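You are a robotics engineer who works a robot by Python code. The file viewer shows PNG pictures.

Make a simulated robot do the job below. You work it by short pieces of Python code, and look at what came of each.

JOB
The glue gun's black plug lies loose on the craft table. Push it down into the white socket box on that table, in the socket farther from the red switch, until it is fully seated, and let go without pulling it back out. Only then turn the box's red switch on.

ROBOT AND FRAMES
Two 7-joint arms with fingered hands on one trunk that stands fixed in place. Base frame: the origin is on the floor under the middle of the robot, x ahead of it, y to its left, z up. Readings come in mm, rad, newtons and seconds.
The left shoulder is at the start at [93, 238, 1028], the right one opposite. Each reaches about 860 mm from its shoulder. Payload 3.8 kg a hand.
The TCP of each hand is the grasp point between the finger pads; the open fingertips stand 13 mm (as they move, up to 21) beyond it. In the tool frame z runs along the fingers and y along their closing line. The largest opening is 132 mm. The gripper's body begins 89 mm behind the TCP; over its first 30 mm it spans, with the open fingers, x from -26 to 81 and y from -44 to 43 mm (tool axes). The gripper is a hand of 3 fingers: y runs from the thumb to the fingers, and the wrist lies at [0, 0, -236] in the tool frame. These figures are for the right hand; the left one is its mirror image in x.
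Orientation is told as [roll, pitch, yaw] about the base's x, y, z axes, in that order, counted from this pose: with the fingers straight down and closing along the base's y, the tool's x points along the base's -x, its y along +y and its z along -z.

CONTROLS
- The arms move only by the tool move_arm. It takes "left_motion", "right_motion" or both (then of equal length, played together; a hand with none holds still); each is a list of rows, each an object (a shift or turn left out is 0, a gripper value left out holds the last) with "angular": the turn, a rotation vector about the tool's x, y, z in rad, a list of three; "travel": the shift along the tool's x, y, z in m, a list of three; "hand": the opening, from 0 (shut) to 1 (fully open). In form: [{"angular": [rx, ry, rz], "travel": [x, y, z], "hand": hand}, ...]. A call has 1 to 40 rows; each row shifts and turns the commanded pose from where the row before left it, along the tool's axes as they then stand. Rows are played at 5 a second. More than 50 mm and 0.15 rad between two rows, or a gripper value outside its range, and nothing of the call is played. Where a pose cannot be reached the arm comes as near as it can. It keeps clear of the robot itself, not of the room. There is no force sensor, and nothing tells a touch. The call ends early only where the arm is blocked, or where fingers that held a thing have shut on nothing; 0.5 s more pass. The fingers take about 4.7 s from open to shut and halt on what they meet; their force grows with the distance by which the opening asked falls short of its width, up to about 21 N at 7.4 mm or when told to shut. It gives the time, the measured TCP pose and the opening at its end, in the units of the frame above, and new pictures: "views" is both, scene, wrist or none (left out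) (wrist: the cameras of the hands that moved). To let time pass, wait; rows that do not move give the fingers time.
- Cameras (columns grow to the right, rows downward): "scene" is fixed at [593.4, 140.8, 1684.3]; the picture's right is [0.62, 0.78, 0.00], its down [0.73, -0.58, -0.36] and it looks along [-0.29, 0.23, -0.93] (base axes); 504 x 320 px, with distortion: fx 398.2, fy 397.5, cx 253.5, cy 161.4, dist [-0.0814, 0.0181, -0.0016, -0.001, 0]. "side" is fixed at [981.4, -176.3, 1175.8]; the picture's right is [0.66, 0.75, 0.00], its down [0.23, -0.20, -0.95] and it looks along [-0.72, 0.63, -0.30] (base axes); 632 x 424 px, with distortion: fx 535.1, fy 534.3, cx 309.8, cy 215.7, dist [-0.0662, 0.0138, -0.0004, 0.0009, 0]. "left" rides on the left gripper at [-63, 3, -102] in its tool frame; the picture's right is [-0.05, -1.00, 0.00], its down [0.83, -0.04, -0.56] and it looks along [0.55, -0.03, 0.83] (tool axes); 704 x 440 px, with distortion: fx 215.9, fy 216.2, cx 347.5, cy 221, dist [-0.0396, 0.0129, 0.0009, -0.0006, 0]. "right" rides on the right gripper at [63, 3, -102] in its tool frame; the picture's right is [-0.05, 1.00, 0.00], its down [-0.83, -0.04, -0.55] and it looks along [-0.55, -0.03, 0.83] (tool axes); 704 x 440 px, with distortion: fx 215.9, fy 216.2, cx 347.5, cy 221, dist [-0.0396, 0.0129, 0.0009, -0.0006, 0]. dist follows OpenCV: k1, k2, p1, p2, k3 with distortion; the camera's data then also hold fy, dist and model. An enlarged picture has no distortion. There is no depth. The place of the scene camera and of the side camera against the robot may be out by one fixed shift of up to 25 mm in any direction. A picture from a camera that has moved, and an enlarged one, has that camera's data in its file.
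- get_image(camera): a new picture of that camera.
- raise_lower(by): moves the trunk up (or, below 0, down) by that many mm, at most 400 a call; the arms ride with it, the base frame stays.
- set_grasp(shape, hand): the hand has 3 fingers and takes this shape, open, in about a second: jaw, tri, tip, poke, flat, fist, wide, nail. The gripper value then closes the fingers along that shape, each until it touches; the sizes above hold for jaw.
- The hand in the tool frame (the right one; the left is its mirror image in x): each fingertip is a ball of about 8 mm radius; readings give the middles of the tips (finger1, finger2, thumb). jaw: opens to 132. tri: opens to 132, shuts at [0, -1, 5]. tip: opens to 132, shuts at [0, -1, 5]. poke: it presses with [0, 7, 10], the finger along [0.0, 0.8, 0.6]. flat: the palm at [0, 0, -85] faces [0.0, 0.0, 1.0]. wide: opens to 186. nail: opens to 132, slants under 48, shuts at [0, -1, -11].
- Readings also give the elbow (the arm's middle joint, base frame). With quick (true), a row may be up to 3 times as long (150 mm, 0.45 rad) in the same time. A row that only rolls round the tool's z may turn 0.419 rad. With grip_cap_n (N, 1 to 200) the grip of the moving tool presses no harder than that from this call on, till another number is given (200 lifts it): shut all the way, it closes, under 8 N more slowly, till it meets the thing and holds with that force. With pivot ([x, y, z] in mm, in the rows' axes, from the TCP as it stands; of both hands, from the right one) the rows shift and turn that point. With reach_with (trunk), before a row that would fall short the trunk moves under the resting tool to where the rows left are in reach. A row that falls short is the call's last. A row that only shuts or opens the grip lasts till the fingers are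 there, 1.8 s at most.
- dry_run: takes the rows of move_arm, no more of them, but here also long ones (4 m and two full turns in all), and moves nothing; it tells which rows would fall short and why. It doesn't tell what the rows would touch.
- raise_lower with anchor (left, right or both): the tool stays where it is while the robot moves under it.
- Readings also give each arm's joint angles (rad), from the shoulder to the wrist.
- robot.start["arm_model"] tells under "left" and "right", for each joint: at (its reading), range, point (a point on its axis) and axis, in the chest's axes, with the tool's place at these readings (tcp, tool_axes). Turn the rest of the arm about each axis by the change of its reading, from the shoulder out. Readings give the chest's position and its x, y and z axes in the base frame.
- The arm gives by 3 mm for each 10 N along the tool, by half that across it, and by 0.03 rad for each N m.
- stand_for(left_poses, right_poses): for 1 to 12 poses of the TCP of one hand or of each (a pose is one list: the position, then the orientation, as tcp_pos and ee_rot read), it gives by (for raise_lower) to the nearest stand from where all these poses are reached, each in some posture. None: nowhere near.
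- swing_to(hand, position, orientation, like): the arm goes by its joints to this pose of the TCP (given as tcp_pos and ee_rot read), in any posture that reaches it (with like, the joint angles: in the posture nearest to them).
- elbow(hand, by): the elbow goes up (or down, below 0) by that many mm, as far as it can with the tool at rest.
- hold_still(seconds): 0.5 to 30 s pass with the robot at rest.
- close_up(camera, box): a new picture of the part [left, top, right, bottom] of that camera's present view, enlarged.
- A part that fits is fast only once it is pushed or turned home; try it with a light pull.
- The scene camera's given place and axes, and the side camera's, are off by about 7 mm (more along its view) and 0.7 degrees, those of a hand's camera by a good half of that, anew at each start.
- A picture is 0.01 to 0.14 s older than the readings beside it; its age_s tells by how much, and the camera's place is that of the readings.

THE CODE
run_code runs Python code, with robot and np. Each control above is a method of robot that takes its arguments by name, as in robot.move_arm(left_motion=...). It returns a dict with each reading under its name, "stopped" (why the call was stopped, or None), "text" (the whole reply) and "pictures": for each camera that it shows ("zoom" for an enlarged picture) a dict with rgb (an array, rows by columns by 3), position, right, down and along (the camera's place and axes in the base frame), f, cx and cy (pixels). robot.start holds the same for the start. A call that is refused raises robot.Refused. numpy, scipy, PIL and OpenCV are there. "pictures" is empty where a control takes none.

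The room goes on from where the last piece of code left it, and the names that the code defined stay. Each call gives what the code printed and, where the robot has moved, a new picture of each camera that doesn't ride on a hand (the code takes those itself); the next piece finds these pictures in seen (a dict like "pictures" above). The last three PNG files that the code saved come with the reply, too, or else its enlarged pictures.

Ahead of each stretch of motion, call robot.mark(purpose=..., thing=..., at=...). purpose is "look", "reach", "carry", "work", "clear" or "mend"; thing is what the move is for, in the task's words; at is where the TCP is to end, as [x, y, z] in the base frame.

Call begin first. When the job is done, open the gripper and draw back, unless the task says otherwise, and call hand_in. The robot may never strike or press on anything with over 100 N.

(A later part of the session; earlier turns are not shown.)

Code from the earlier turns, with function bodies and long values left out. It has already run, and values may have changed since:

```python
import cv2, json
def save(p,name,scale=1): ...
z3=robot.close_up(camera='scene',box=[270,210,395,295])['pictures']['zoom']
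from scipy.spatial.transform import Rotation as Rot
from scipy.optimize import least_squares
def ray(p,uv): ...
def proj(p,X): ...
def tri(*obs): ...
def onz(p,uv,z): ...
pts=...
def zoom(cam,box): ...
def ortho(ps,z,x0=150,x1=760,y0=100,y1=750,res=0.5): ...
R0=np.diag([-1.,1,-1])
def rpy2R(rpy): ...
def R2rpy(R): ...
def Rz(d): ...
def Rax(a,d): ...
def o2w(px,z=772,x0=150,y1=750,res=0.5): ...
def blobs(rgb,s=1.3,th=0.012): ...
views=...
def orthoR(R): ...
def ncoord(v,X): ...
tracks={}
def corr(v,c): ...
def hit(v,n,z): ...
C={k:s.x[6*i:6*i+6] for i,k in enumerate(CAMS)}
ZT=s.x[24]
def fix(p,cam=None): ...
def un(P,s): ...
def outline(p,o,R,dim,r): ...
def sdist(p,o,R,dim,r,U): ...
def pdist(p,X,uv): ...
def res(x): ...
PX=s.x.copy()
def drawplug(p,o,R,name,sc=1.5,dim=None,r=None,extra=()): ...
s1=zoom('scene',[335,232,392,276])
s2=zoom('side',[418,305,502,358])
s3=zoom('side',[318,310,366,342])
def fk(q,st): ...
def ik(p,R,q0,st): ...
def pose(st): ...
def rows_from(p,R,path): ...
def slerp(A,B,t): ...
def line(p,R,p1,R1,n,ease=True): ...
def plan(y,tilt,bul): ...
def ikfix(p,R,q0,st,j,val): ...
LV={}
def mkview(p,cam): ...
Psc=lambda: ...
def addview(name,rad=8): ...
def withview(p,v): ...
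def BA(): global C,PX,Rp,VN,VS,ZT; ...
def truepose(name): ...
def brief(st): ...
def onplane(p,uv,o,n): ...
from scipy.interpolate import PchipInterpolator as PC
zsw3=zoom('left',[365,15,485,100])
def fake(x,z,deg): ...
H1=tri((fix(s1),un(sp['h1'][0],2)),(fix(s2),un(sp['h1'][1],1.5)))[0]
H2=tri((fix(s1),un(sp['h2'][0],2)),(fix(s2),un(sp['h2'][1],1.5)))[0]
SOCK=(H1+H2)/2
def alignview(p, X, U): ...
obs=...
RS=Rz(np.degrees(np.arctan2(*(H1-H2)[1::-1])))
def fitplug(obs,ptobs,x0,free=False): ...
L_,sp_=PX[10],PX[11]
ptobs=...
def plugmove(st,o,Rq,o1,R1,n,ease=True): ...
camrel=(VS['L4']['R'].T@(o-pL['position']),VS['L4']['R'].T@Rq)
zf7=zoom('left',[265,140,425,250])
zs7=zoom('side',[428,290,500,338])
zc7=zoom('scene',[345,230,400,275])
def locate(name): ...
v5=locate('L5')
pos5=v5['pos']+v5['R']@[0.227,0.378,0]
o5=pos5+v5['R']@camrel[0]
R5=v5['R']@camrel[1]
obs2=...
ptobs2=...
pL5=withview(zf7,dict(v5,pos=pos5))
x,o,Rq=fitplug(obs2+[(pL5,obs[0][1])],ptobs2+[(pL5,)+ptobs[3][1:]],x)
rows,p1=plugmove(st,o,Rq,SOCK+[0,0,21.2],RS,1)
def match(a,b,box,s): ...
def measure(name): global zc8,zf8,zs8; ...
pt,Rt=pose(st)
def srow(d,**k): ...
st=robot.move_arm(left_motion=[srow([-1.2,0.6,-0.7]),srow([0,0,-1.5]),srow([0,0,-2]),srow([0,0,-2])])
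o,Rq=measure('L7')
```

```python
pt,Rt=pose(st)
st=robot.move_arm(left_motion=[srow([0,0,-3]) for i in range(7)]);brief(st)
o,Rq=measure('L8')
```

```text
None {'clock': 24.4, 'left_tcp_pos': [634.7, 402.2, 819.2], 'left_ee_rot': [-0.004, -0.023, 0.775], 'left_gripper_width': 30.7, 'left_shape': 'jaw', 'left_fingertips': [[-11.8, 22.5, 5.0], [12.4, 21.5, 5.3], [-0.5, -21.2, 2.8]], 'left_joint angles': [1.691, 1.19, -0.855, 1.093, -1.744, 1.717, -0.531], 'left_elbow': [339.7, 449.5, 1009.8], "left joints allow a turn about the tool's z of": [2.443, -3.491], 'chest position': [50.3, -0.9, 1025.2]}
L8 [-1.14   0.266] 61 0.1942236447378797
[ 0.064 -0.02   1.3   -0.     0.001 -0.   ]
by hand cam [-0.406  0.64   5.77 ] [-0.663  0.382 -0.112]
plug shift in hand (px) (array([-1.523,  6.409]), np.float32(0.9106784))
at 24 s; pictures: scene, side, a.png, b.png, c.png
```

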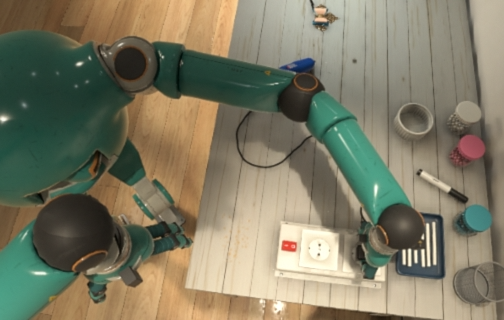

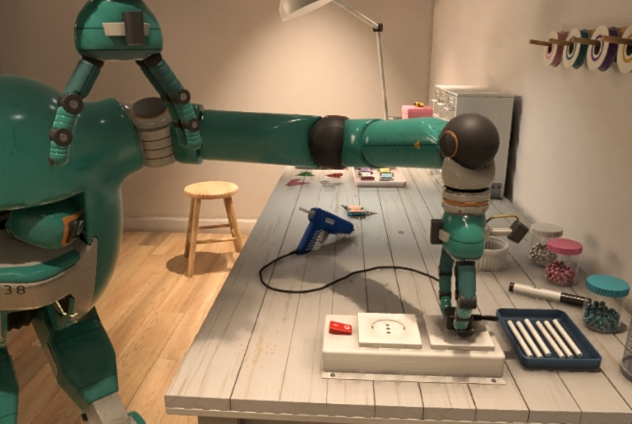

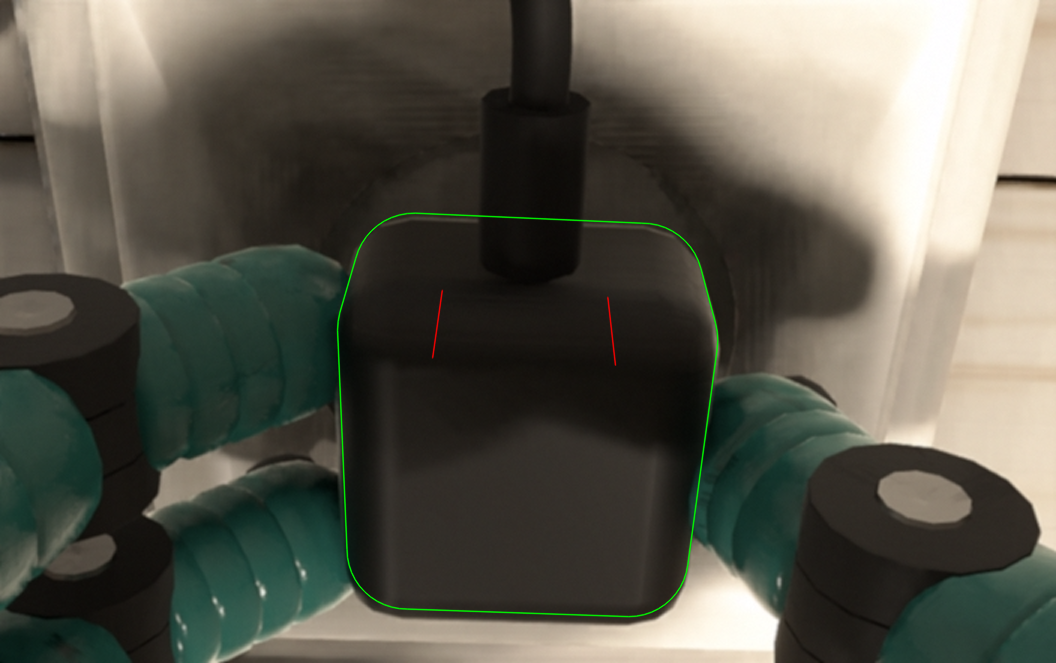

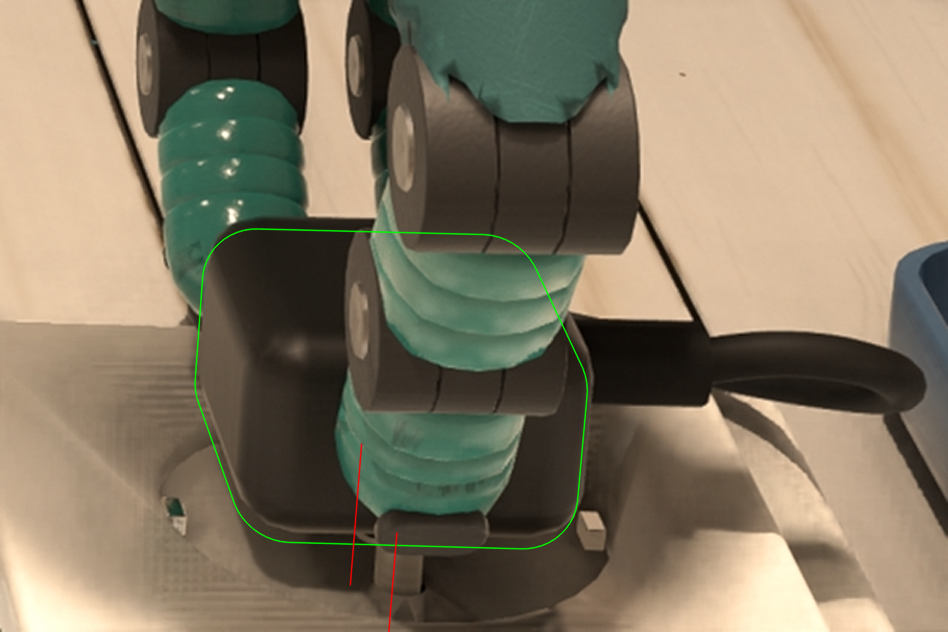

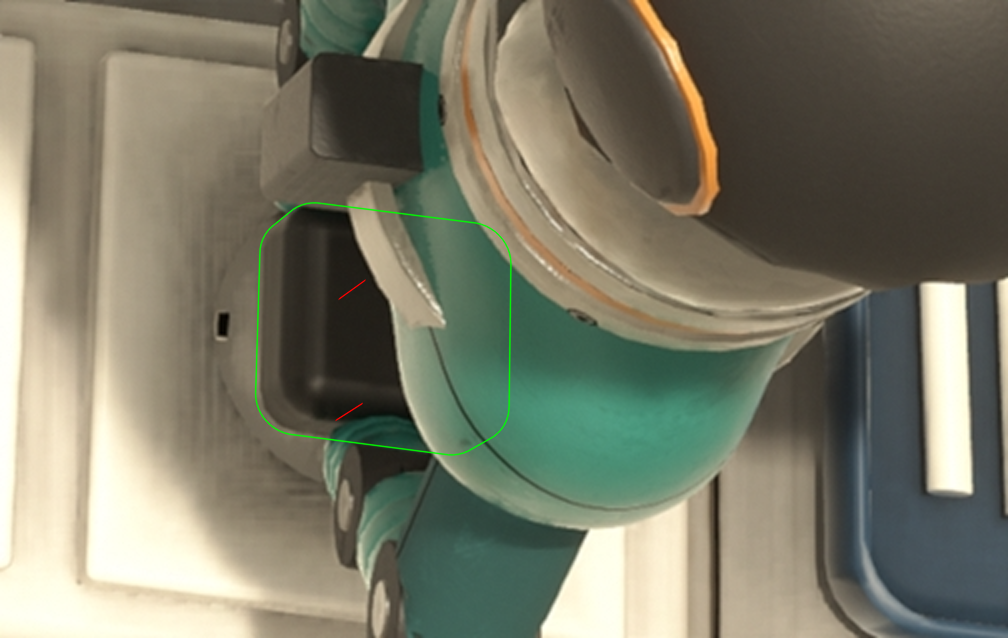

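```python
pt,Rt=pose(st)
st=robot.move_arm(left_motion=[srow([0,-0.2,-2]) for i in range(3)]);brief(st)
o,Rq=measure('L9')
```

```text
None {'clock': 25.0, 'left_tcp_pos': [636.0, 401.7, 814.0], 'left_ee_rot': [-0.004, -0.023, 0.775], 'left_gripper_width': 30.9, 'left_shape': 'jaw', 'left_fingertips': [[-11.8, 22.5, 5.0], [12.4, 21.5, 5.3], [-0.5, -21.2, 2.8]], 'left_joint angles': [1.684, 1.189, -0.857, 1.093, -1.745, 1.709, -0.532], 'left_elbow': [343.9, 450.3, 1007.4], "left joints allow a turn about the tool's z of": [2.443, -3.491], 'chest position': [50.3, -0.9, 1025.2]}
L9 [-0.562  1.632] 63 0.19643764349747236
[1.674 0.874 0.133 0.001 0.    0.   ]
by hand cam [-0.511  0.309  1.483] [-0.716  0.352 -0.137]
plug shift in hand (px) (array([-2.246,  7.176]), np.float32(0.82944876))
at 25 s; pictures: scene, side, a.png, b.png, c.png
```

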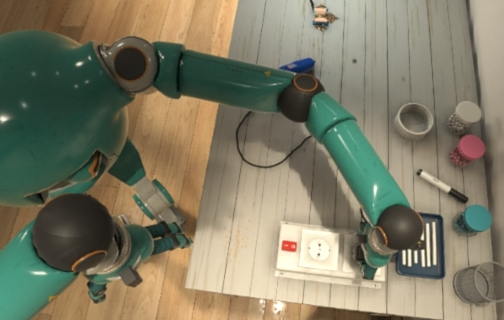

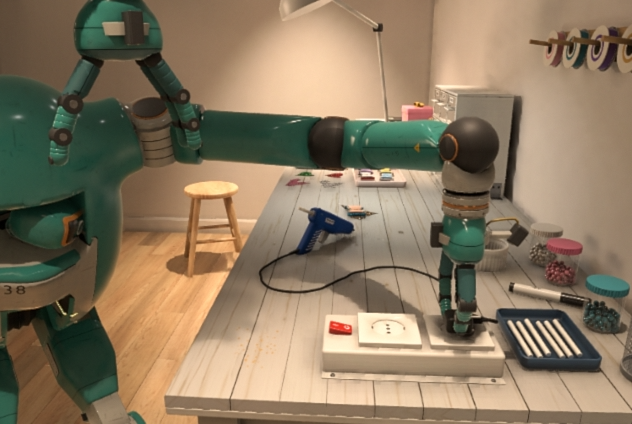

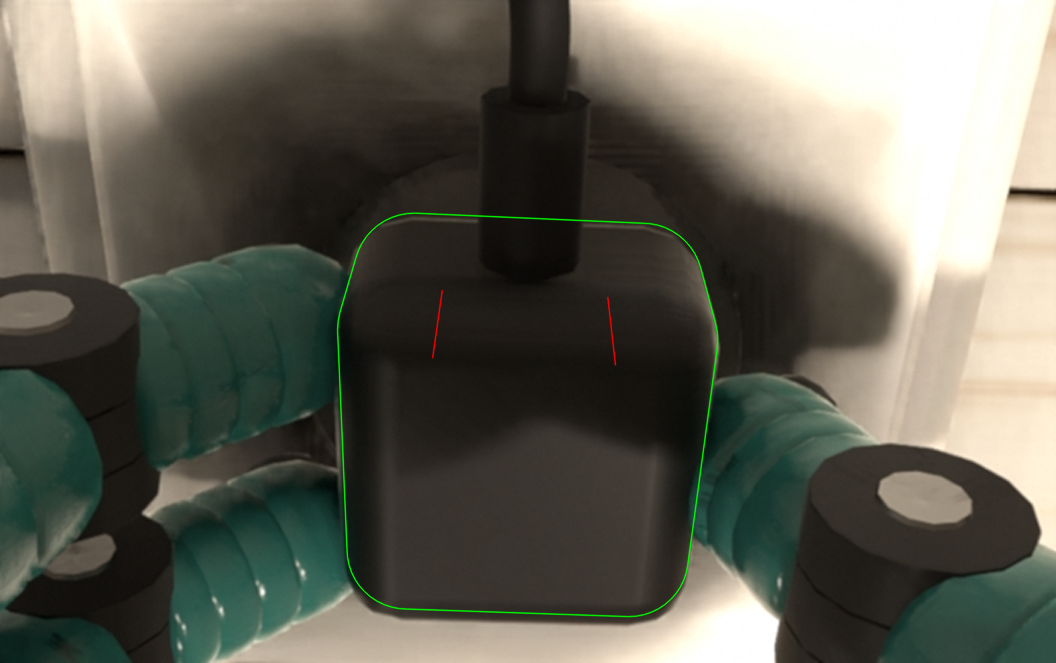

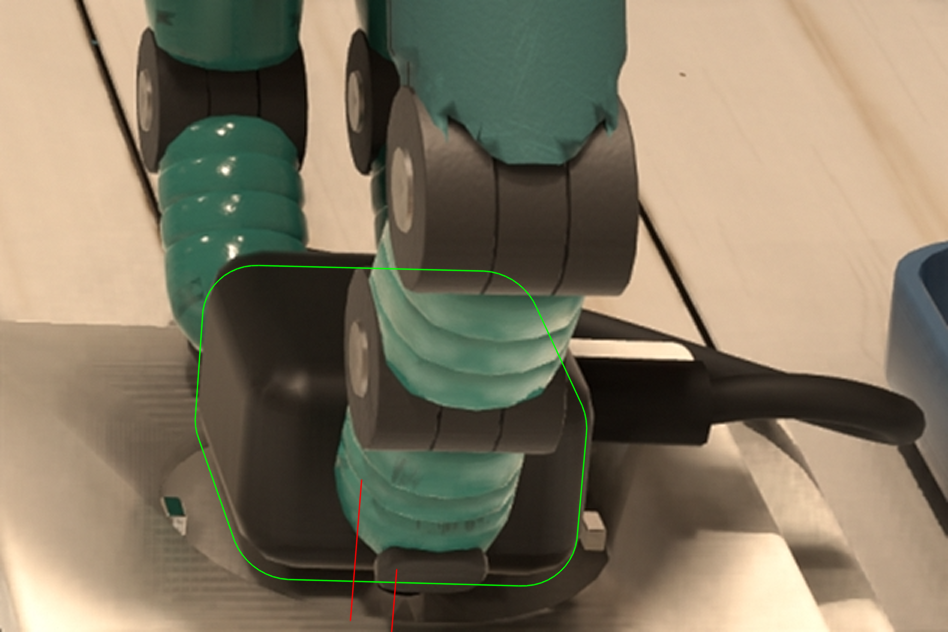

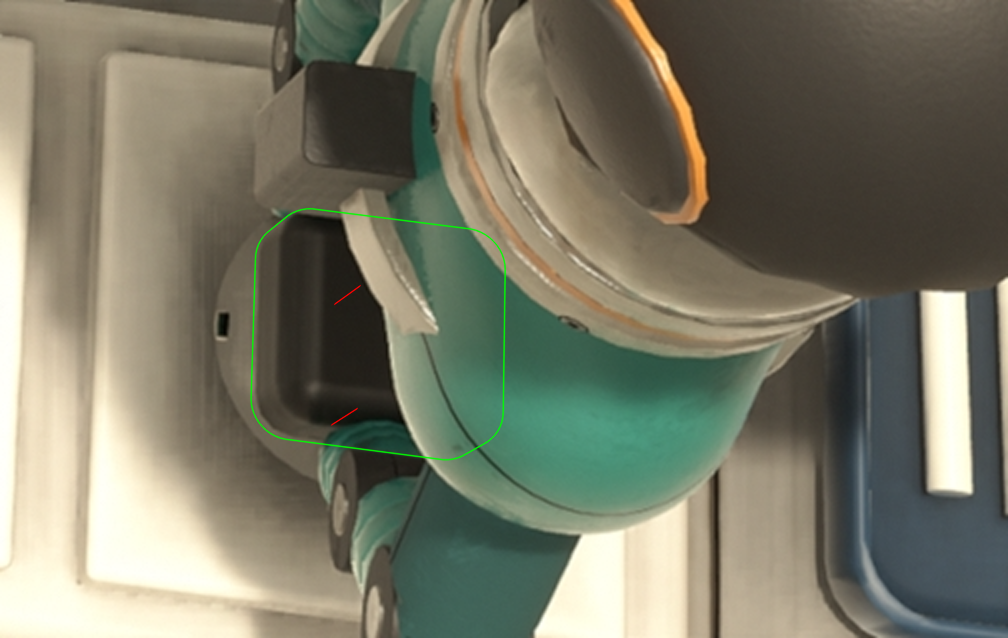

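```python
zs_prev=zs8
pt,Rt=pose(st)
st=robot.move_arm(left_motion=[srow([0,0,-2.3]) for i in range(3)]);brief(st)
o,Rq=measure('L10')
print(match(zs_prev,zs8,[190,240,345,470],1.5))
drawplug(fix(zs8),SOCK,RS,'b.png')
```

```text
None {'clock': 25.9, 'left_tcp_pos': [635.9, 401.2, 812.8], 'left_ee_rot': [-0.007, -0.028, 0.774], 'left_gripper_width': 31.7, 'left_shape': 'jaw', 'left_fingertips': [[-11.8, 22.9, 5.9], [12.3, 23.2, 5.6], [-0.5, -21.2, 2.8]], 'left_joint angles': [1.681, 1.189, -0.857, 1.093, -1.747, 1.702, -0.532], 'left_elbow': [340.3, 450.7, 1007.4], "left joints allow a turn about the tool's z of": [2.443, -3.491], 'chest position': [48.4, -1.3, 1025.5]}
L10 [-2.785  0.495] 44 0.09244511202459581
[ 0.652 -0.982  0.002  0.001  0.001 -0.001]
by hand cam [-1.304  0.027  0.775] [-0.864  0.671 -0.142]
plug shift in hand (px) (array([-6.425, 12.399]), np.float32(0.78919077))
(array([0.408, 0.329]), np.float32(0.9662037))
at 26 s; pictures: scene, side, a.png, c.png, b.png
```

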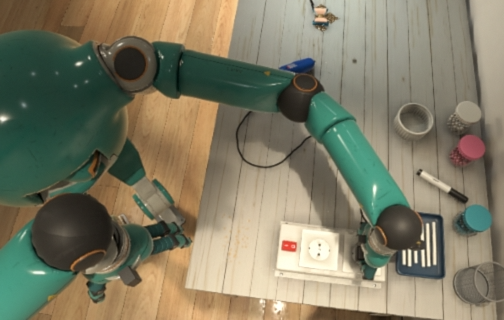

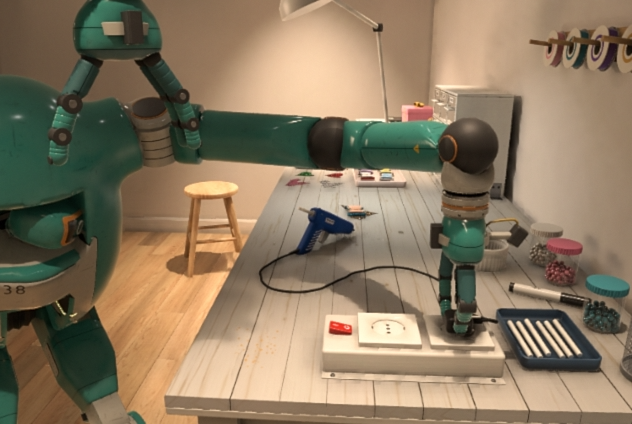

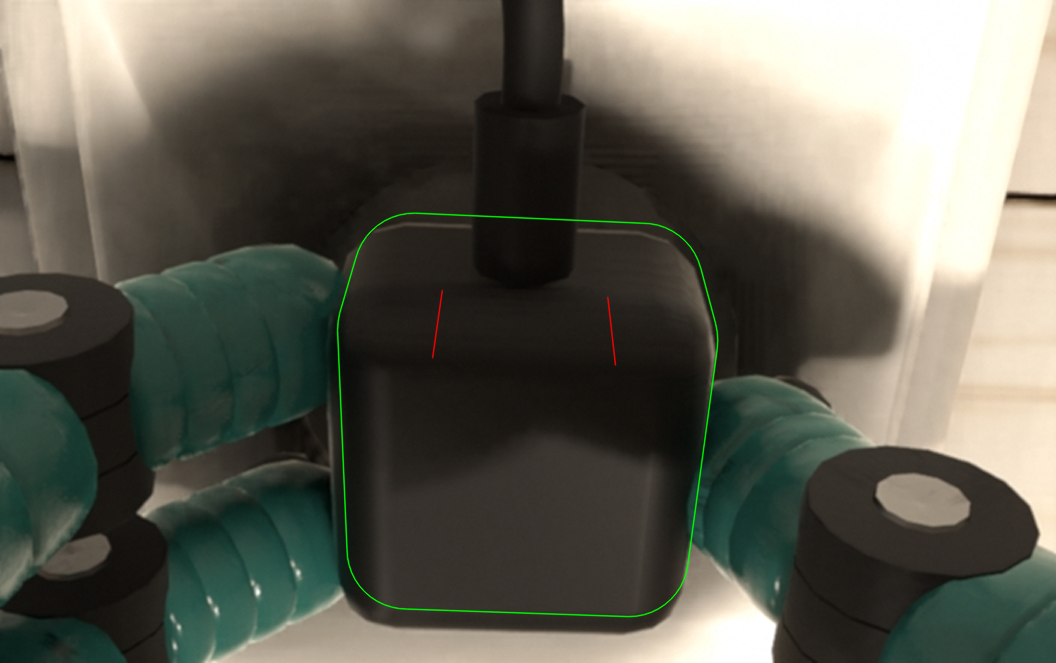

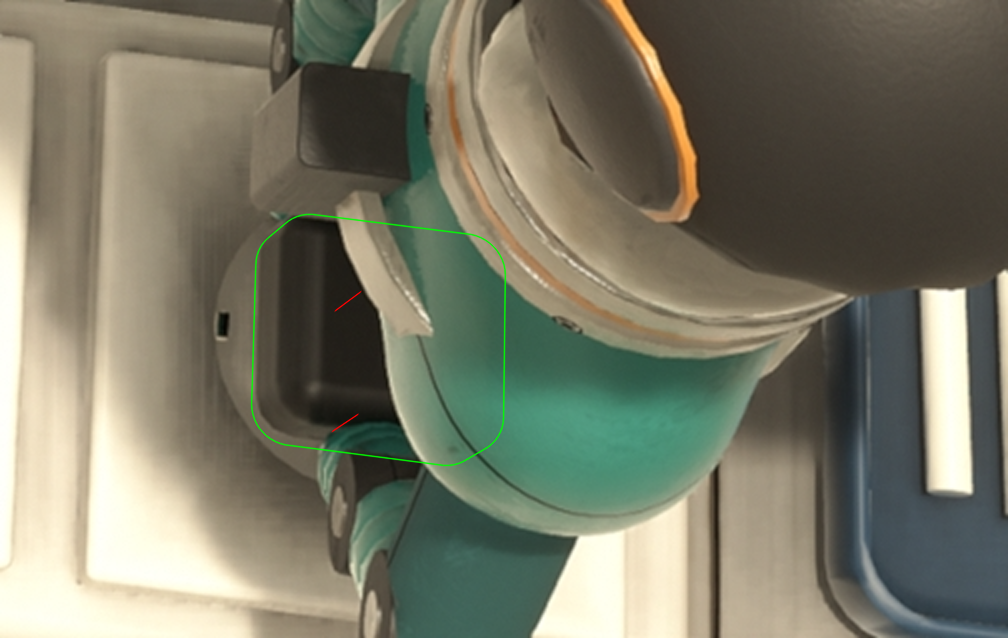

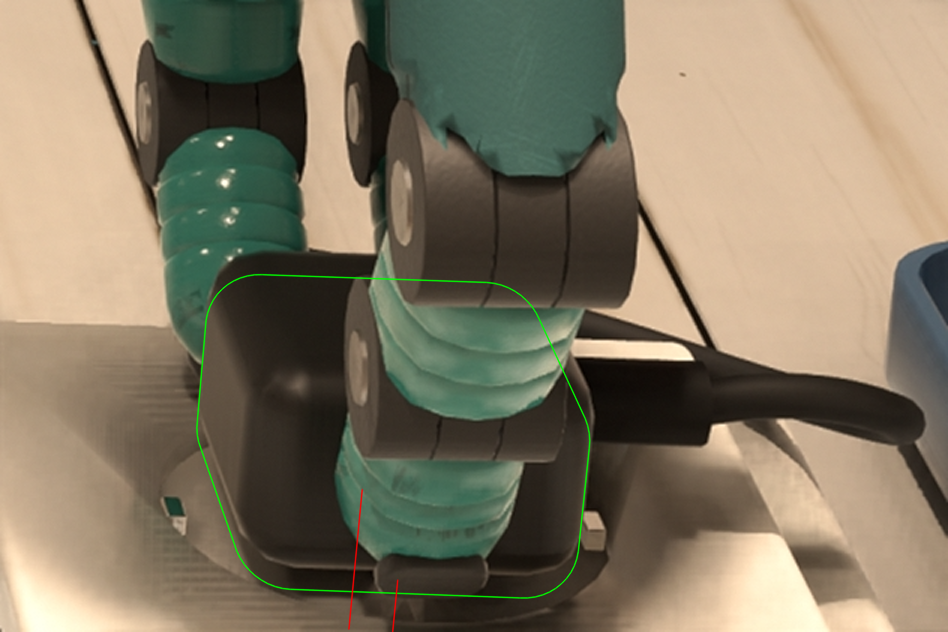

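```python
zs_seat=zs8;zf_seat=zf8
pt,Rt=pose(st)
st=robot.move_arm(left_motion=[srow([0,0,4.7]) for i in range(3)]);brief(st)
o,Rq=measure('L11')
print('plug',match(zs_seat,zs8,[215,245,345,470],1.5),'hand',match(zs_seat,zs8,[400,90,640,300],1.5))
drawplug(fix(zs8),SOCK+[0,0,2.9],RS,'b.png')
```

```text
None {'clock': 26.9, 'left_tcp_pos': [635.5, 401.7, 813.9], 'left_ee_rot': [0.001, -0.021, 0.775], 'left_gripper_width': 31.2, 'left_shape': 'jaw', 'left_fingertips': [[-11.8, 22.9, 5.9], [12.3, 23.2, 5.6], [-0.5, -21.2, 2.8]], 'left_joint angles': [1.688, 1.187, -0.86, 1.089, -1.744, 1.712, -0.534], 'left_elbow': [339.6, 448.9, 1009.8], "left joints allow a turn about the tool's z of": [2.443, -3.491], 'chest position': [50.8, -0.4, 1026.6]}
L11 [ 0.055 -0.708] 54 0.1924844596459364
[ 0.273 -0.156 -0.259  0.001 -0.001 -0.001]
by hand cam [-1.     0.244  1.04 ] [-0.433  0.198 -0.206]
plug shift in hand (px) (array([-5.553,  7.235]), np.float32(0.88026804))
plug (array([-0.109, -0.152]), np.float32(0.9858493)) hand (array([ 2.832, -2.67 ]), np.float32(0.99135435))
at 27 s; pictures: scene, side, a.png, c.png, b.png
```

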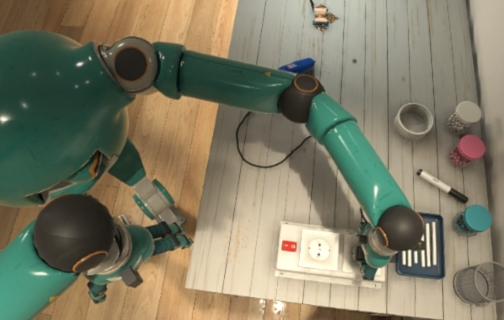

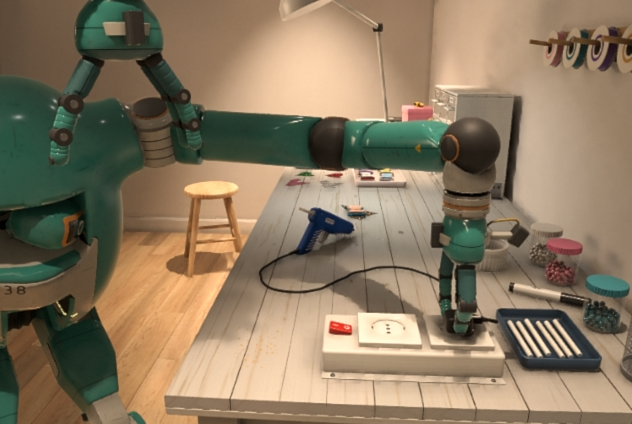

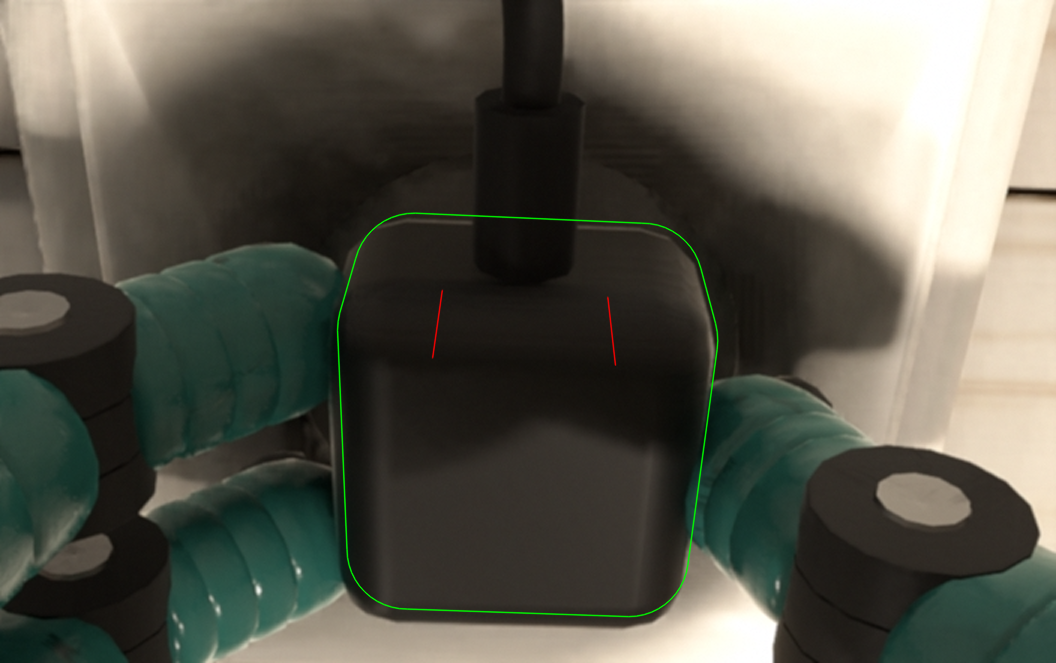

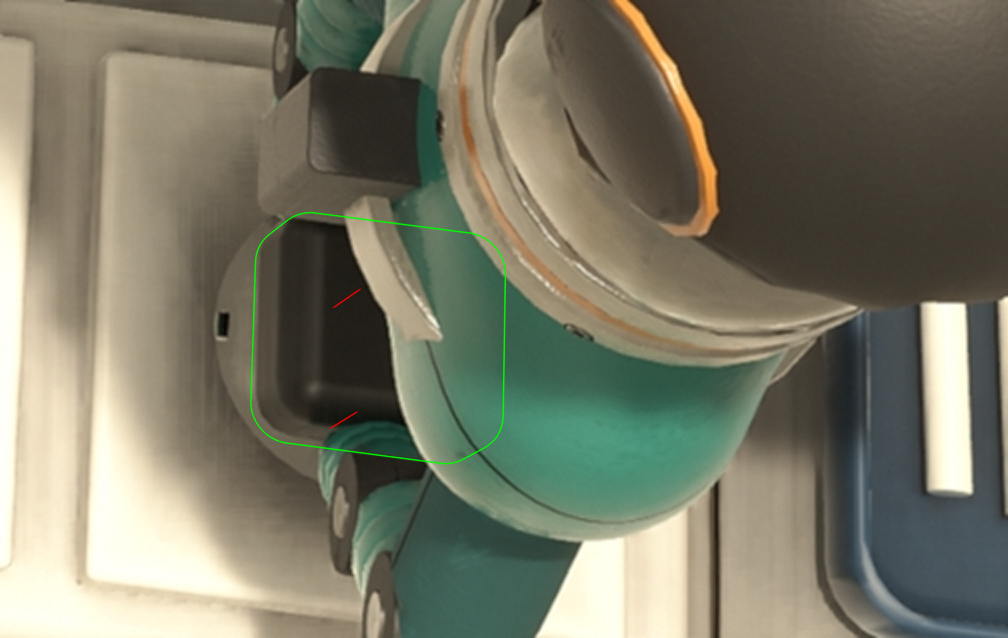

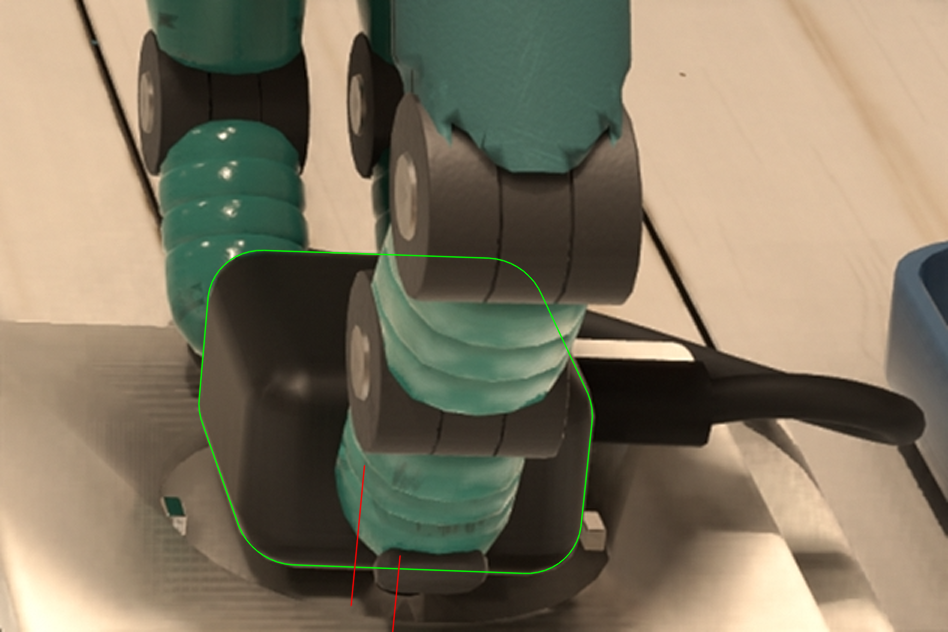

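```python
pt,Rt=pose(st)
st=robot.move_arm(left_motion=[srow([0,0,4.2]),srow([0,0,3.8])]);brief(st)
zs8=zoom('side',[428,290,500,338])
print('plug',match(zs_seat,zs8,[215,245,345,470],1.5),'hand',match(zs_seat,zs8,[400,90,640,300],1.5))
drawplug(fix(zs8),SOCK+[0,0,2.9],RS,'b.png')
# recess depth and plate height from the earlier side picture
for uv in ((400,213),(400,196)):
    print(RS.T@(onplane(fix(s2),un(uv,1.5),onz(fix(s2),un((400,213),1.5),SOCK[2]),RS[:,0])-SOCK))
for k,uvL in (('I',(379,281)),('O',(317,171))):
    a,b=pts[k];print(k,*tri((fix(z3,'scene'),a),(fix(s3),un({'I':(348,290),'O':(566,339)}[k],1.5)),(withview(zsw3,VS['L3']),uvL)))
for k,uvL,uvS in (('I end front',(467,271),(247,349)),('I end back',(339,383),(254,213)),('O end front',(355,62),(655,437)),('O end back',(224,188),(658,300))):
    print(k,*tri((fix(s3),un(uvS,1.5)),(withview(zsw3,VS['L3']),uvL)))
```

```text
None {'clock': 27.5, 'left_tcp_pos': [636.2, 401.7, 814.8], 'left_ee_rot': [0.004, -0.018, 0.775], 'left_gripper_width': 30.5, 'left_shape': 'jaw', 'left_fingertips': [[-11.8, 22.9, 5.9], [12.3, 23.2, 5.6], [-0.5, -21.2, 2.8]], 'left_joint angles': [1.693, 1.185, -0.862, 1.086, -1.742, 1.719, -0.532], 'left_elbow': [343.8, 447.6, 1009.3], "left joints allow a turn about the tool's z of": [2.443, -3.491], 'chest position': [51.7, 0.5, 1025.9]}
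plug (array([-0.131, -0.097]), np.float32(0.9824708)) hand (array([ 4.574, -6.419]), np.float32(0.9847392))
[23.871 -0.076  0.   ]
[23.871  0.125  2.431]
I [517.174 283.9   797.218] [0.1, 0.1, 0.1]
O [528.214 295.01  793.95 ] [0.0, 0.1, 0.1]
I end front [519.227 272.271 797.602] [0.1, 0.1]
I end back [504.966 286.149 797.665] [0.1, 0.1]
O end front [539.635 292.62  791.853] [0.0, 0.0]
O end back [525.662 306.785 791.803] [0.3, 0.3]
at 28 s; pictures: scene, side, b.png
```

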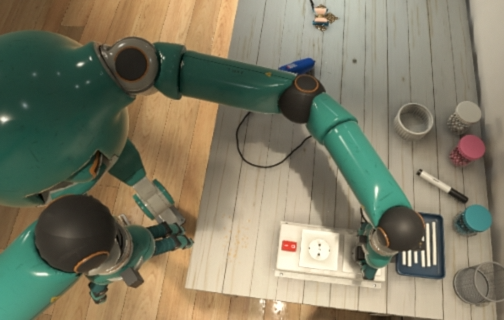

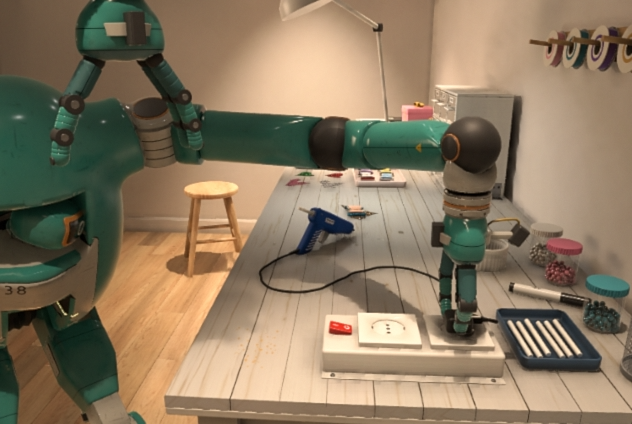

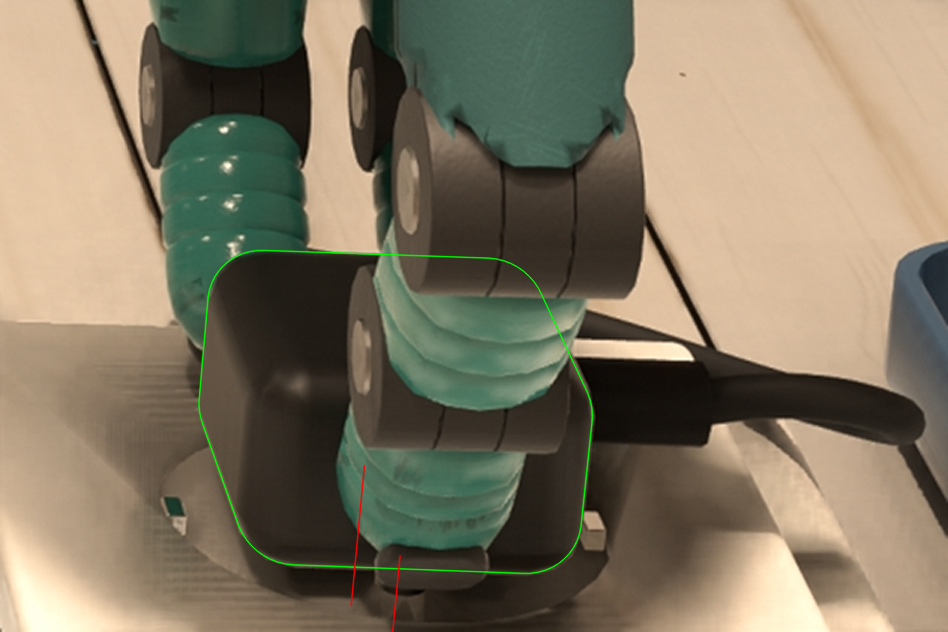

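```python
pt,Rt=pose(st)
SW=np.array([515.3,282.4,797.7])
Rw=Rz(44.9)@R0
pw=SW+[0,0,8.2]-Rw@[0,-35.5,3.8]
ph=pw+[0,0,12]
kn=[0,2,4,8,11]
pos=PC(kn,[pt,pt+[0,0,22],pt+[-14,-14,44],ph+[20,20,26],ph])
path=[(pos(i),slerp(Rt,Rw,i/11)) for i in range(1,12)]
rows=[{'hand':0.42}]+rows_from(pt,Rt,path)
d=robot.dry_run(left_motion=rows)['text'];print(d)
if d.startswith('every'):
    robot.mark(purpose='clear',thing="glue gun's black plug",at=[float(a) for a in pos(4)])
    st=robot.move_arm(left_motion=rows[:5]);brief(st)
    zs8=zoom('side',[428,290,500,338])
    m=match(zs_seat,zs8,[225,380,335,575],1.5);print('plug',m)
    drawplug(fix(zs8),SOCK+[0,0,2.9],RS,'a.png')
    if abs(m[0][1])<2 and st['stopped'] is None:
        robot.mark(purpose='reach',thing="the box's red switch",at=[float(a) for a in pw])
        st=robot.move_arm(left_motion=rows[5:],views='wrist');brief(st)
        zs8=zoom('side',[428,295,500,343]);drawplug(fix(zs8),SOCK+[0,0,2.9],RS,'a.png')
        pt,Rt=pose(st);th=pt+Rt@st['left_fingertips'][2];print(th,ph)
        zw=zoom('side',[305,290,380,342]);drawplug(fix(zw),SOCK,RS,'b.png',extra=[th,SW,[th[0],th[1],797.7]])
        zw2=zoom('left',[330,150,470,240]);drawplug(fix(zw2),SOCK,RS,'c.png',extra=[th,SW,[th[0],th[1],797.7]])
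```

```text
every row is in reach
left fingertips at the last pose, as now bent (base frame): [[482.0, 334.0, 817.0], [465.0, 317.0, 817.0], [505.0, 293.0, 819.0]]
None {'clock': 30.0, 'left_tcp_pos': [621.7, 389.8, 859.2], 'left_ee_rot': [0.003, -0.018, 0.774], 'left_gripper_width': 54.6, 'left_shape': 'jaw', 'left_fingertips': [[-11.9, 34.4, 4.7], [12.5, 34.9, 5.6], [-0.4, -37.1, 4.3]], 'left_joint angles': [1.742, 1.23, -0.84, 1.182, -1.709, 1.808, -0.463], 'left_elbow': [336.7, 452.8, 1026.8], "left joints allow a turn about the tool's z of": [2.443, -3.491], 'chest position': [51.6, 0.4, 1026.0]}
plug (array([-0.411, -0.084]), np.float32(0.9046874))
None {'clock': 31.9, 'left_tcp_pos': [489.9, 309.3, 822.2], 'left_ee_rot': [0.002, -0.005, 0.782], 'left_gripper_width': 54.6, 'left_shape': 'jaw', 'left_fingertips': [[-11.9, 34.4, 4.7], [12.5, 34.9, 5.6], [-0.4, -37.1, 4.3]], 'left_joint angles': [1.468, 1.449, -0.74, 1.923, -1.541, 1.695, 0.049], 'left_elbow': [272.2, 504.9, 1020.7], "left joints allow a turn about the tool's z of": [2.967, -2.967], 'chest position': [51.6, 0.4, 1026.0]}
[516.338 283.281 817.828] [490.242 307.546 821.7  ]
at 32 s; pictures: scene, side, a.png, b.png, c.png
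```

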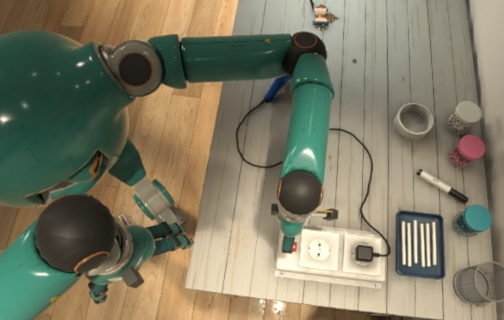

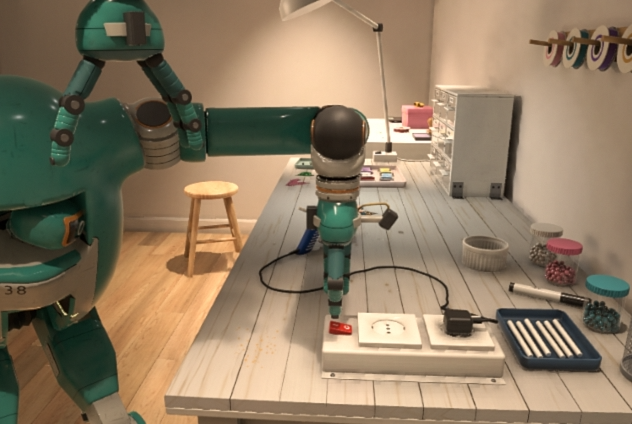

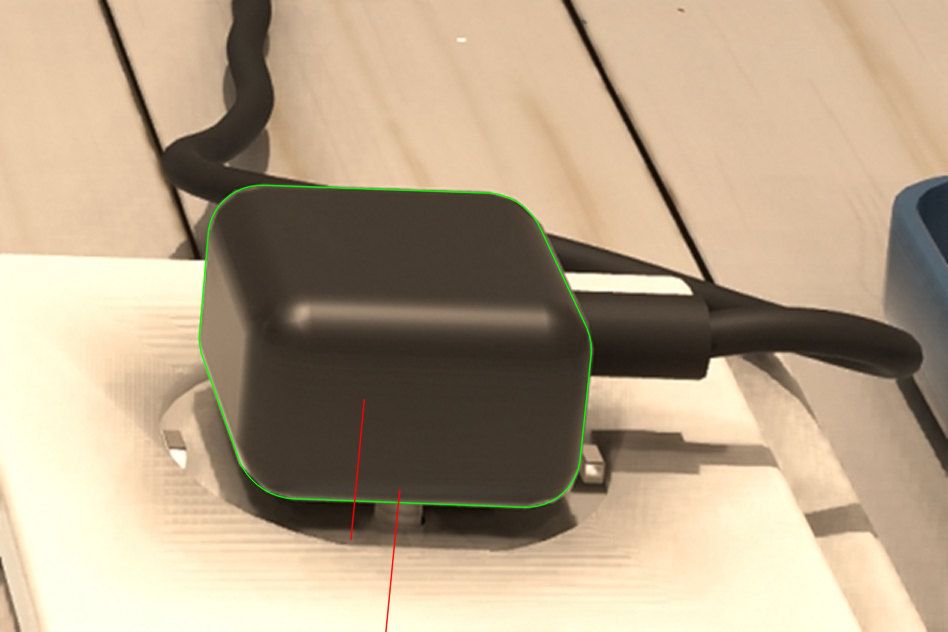

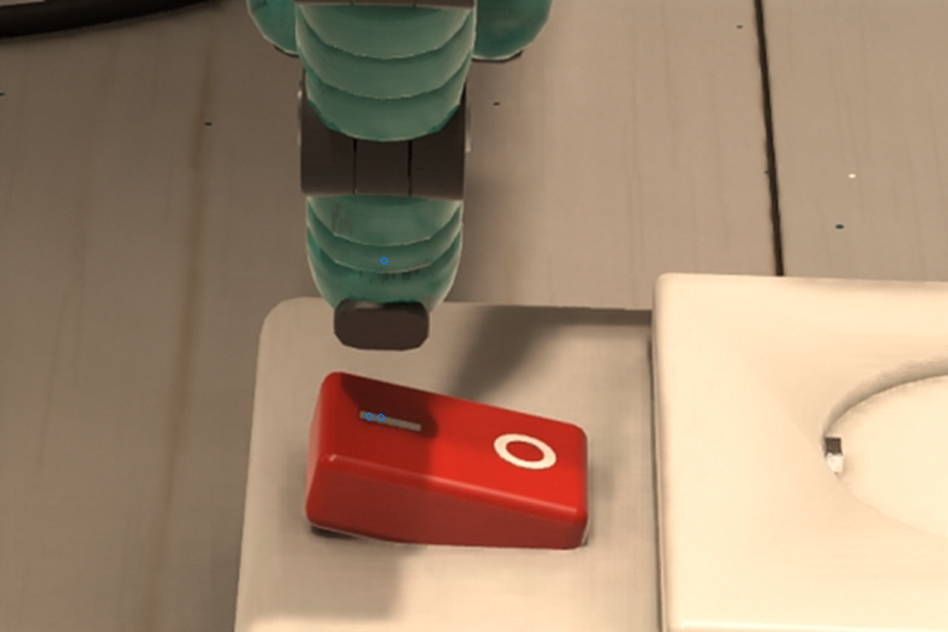

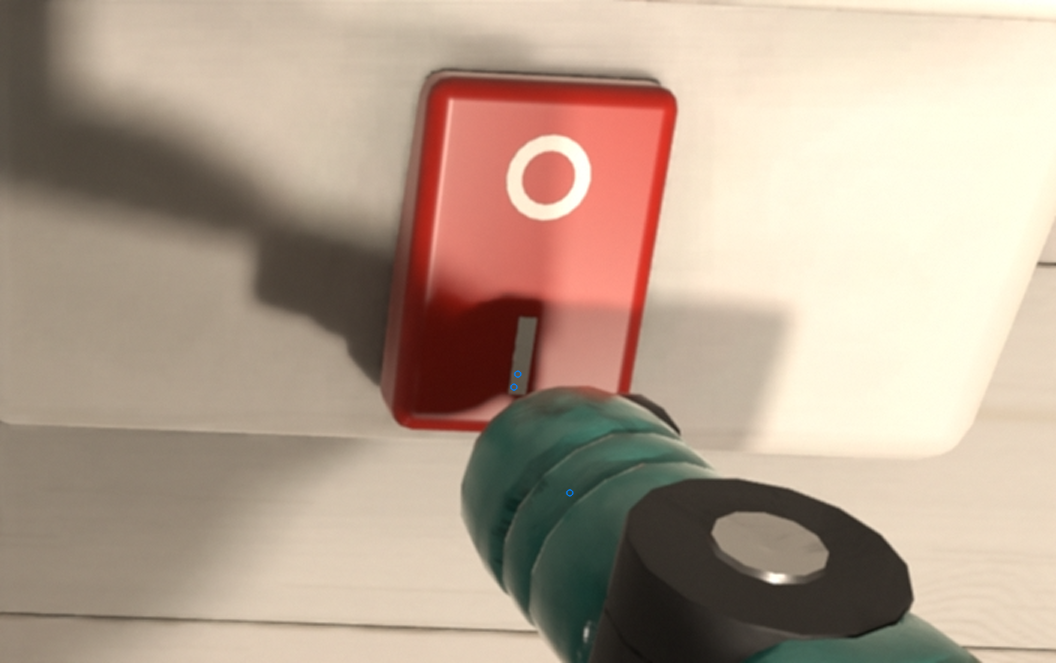

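```python
zc9=zoom('scene',[338,232,395,277]);zs9=zoom('side',[418,300,502,356])
drawplug(fix(zc9),SOCK+[0,0,2.8],RS,'a.png',sc=2)
# vertical profile of the plate's front face, taken from the earlier side picture
Xf=(RS.T@(onz(fix(s1),un((480,601),2),795.5)-SOCK))[0];Xb=(RS.T@(onz(fix(s1),un((480,57),2),795.5)-SOCK))[0];print(Xf,Xb)
for nm,uv,X in (('front bottom',(500,525),Xf),('front highlight',(500,462),Xf+0.7),('back top edge',(400,131),Xb-1.0)):
    print(nm,RS.T@(onplane(fix(s2),un(uv,1.5),SOCK+RS@[X,0,0],RS[:,0])-SOCK))
drawplug(fix(zs9),SOCK+[0,0,2.8],RS,'b.png',extra=[SOCK+RS@[a*40.5,b*40.5,2.8] for a in(-1,0,1) for b in(-1,0,1) if a or b])
```

```text
-41.9250060450622 41.580788911033046
front bottom [-41.925   0.164  -5.495]
front highlight [-41.225   0.722   2.499]
back top edge [40.581 -2.96   3.054]
at 32 s; pictures: a.png, b.png
```

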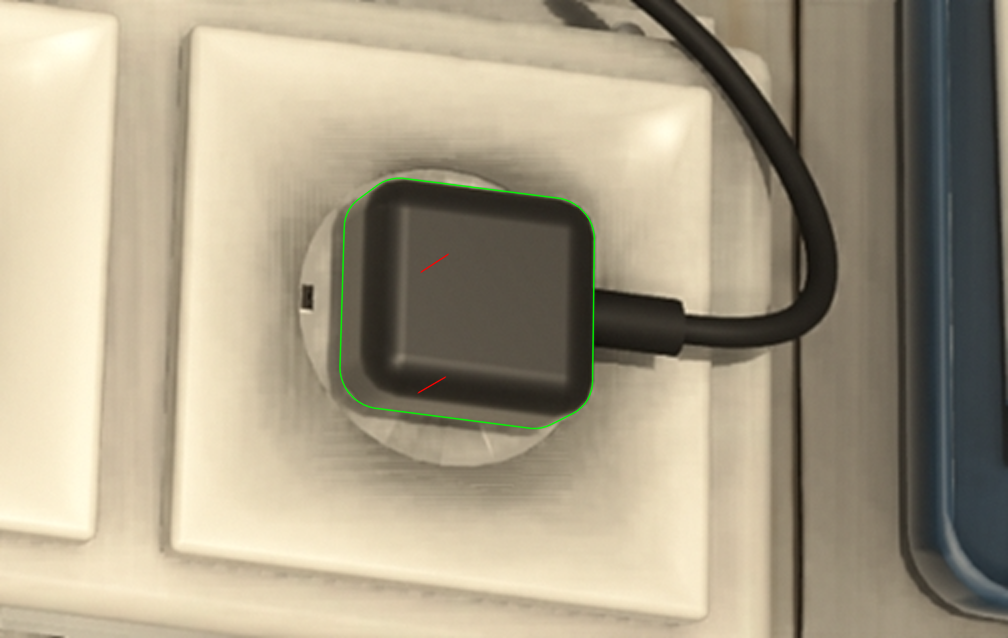

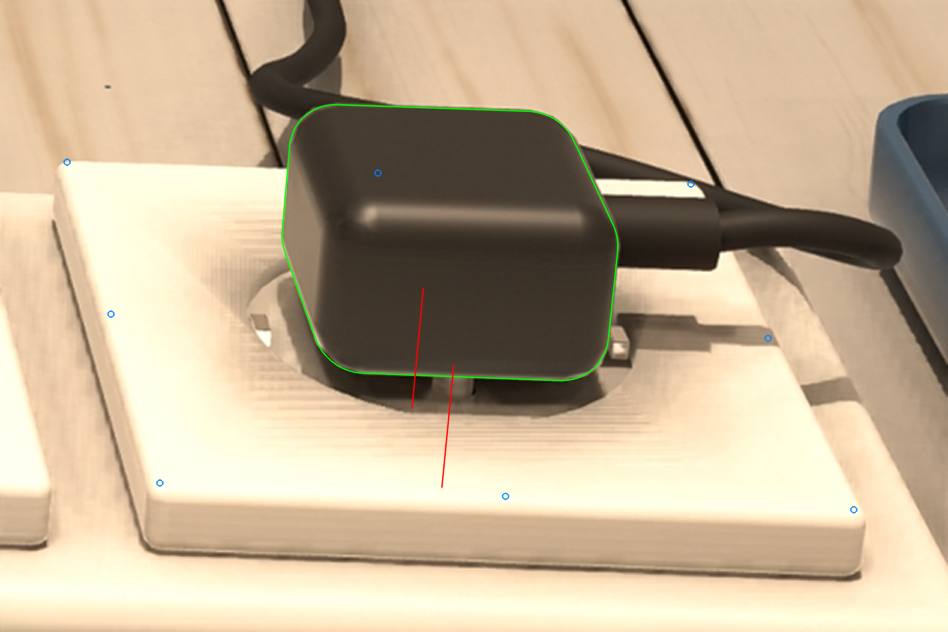

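```python
pt,Rt=pose(st)
robot.mark(purpose='work',thing="the box's red switch",at=[float(a) for a in pw-[0,0,5]])
st=robot.move_arm(left_motion=[srow([0,0.8,-6]),srow([0,0.4,-5]),srow([0,0,-3]),srow([0,0,-3]),srow([0,0,-3])]);brief(st)
zw=zoom('side',[305,295,380,347]);save(zw,'a.png',1.5)
zw2=zoom('left',[330,160,470,250]);save(zw2,'b.png',1.5)
```

```text
None {'clock': 33.3, 'left_tcp_pos': [488.4, 306.6, 805.1], 'left_ee_rot': [-0.015, -0.005, 0.777], 'left_gripper_width': 55.3, 'left_shape': 'jaw', 'left_fingertips': [[-11.9, 34.4, 4.7], [12.5, 34.9, 5.6], [-0.1, -36.3, 4.2]], 'left_joint angles': [1.428, 1.452, -0.744, 1.943, -1.566, 1.646, 0.051], 'left_elbow': [266.8, 510.8, 1015.0], "left joints allow a turn about the tool's z of": [2.967, -2.967], 'chest position': [49.6, -0.4, 1026.1]}
at 33 s; pictures: scene, side, a.png, b.png
```

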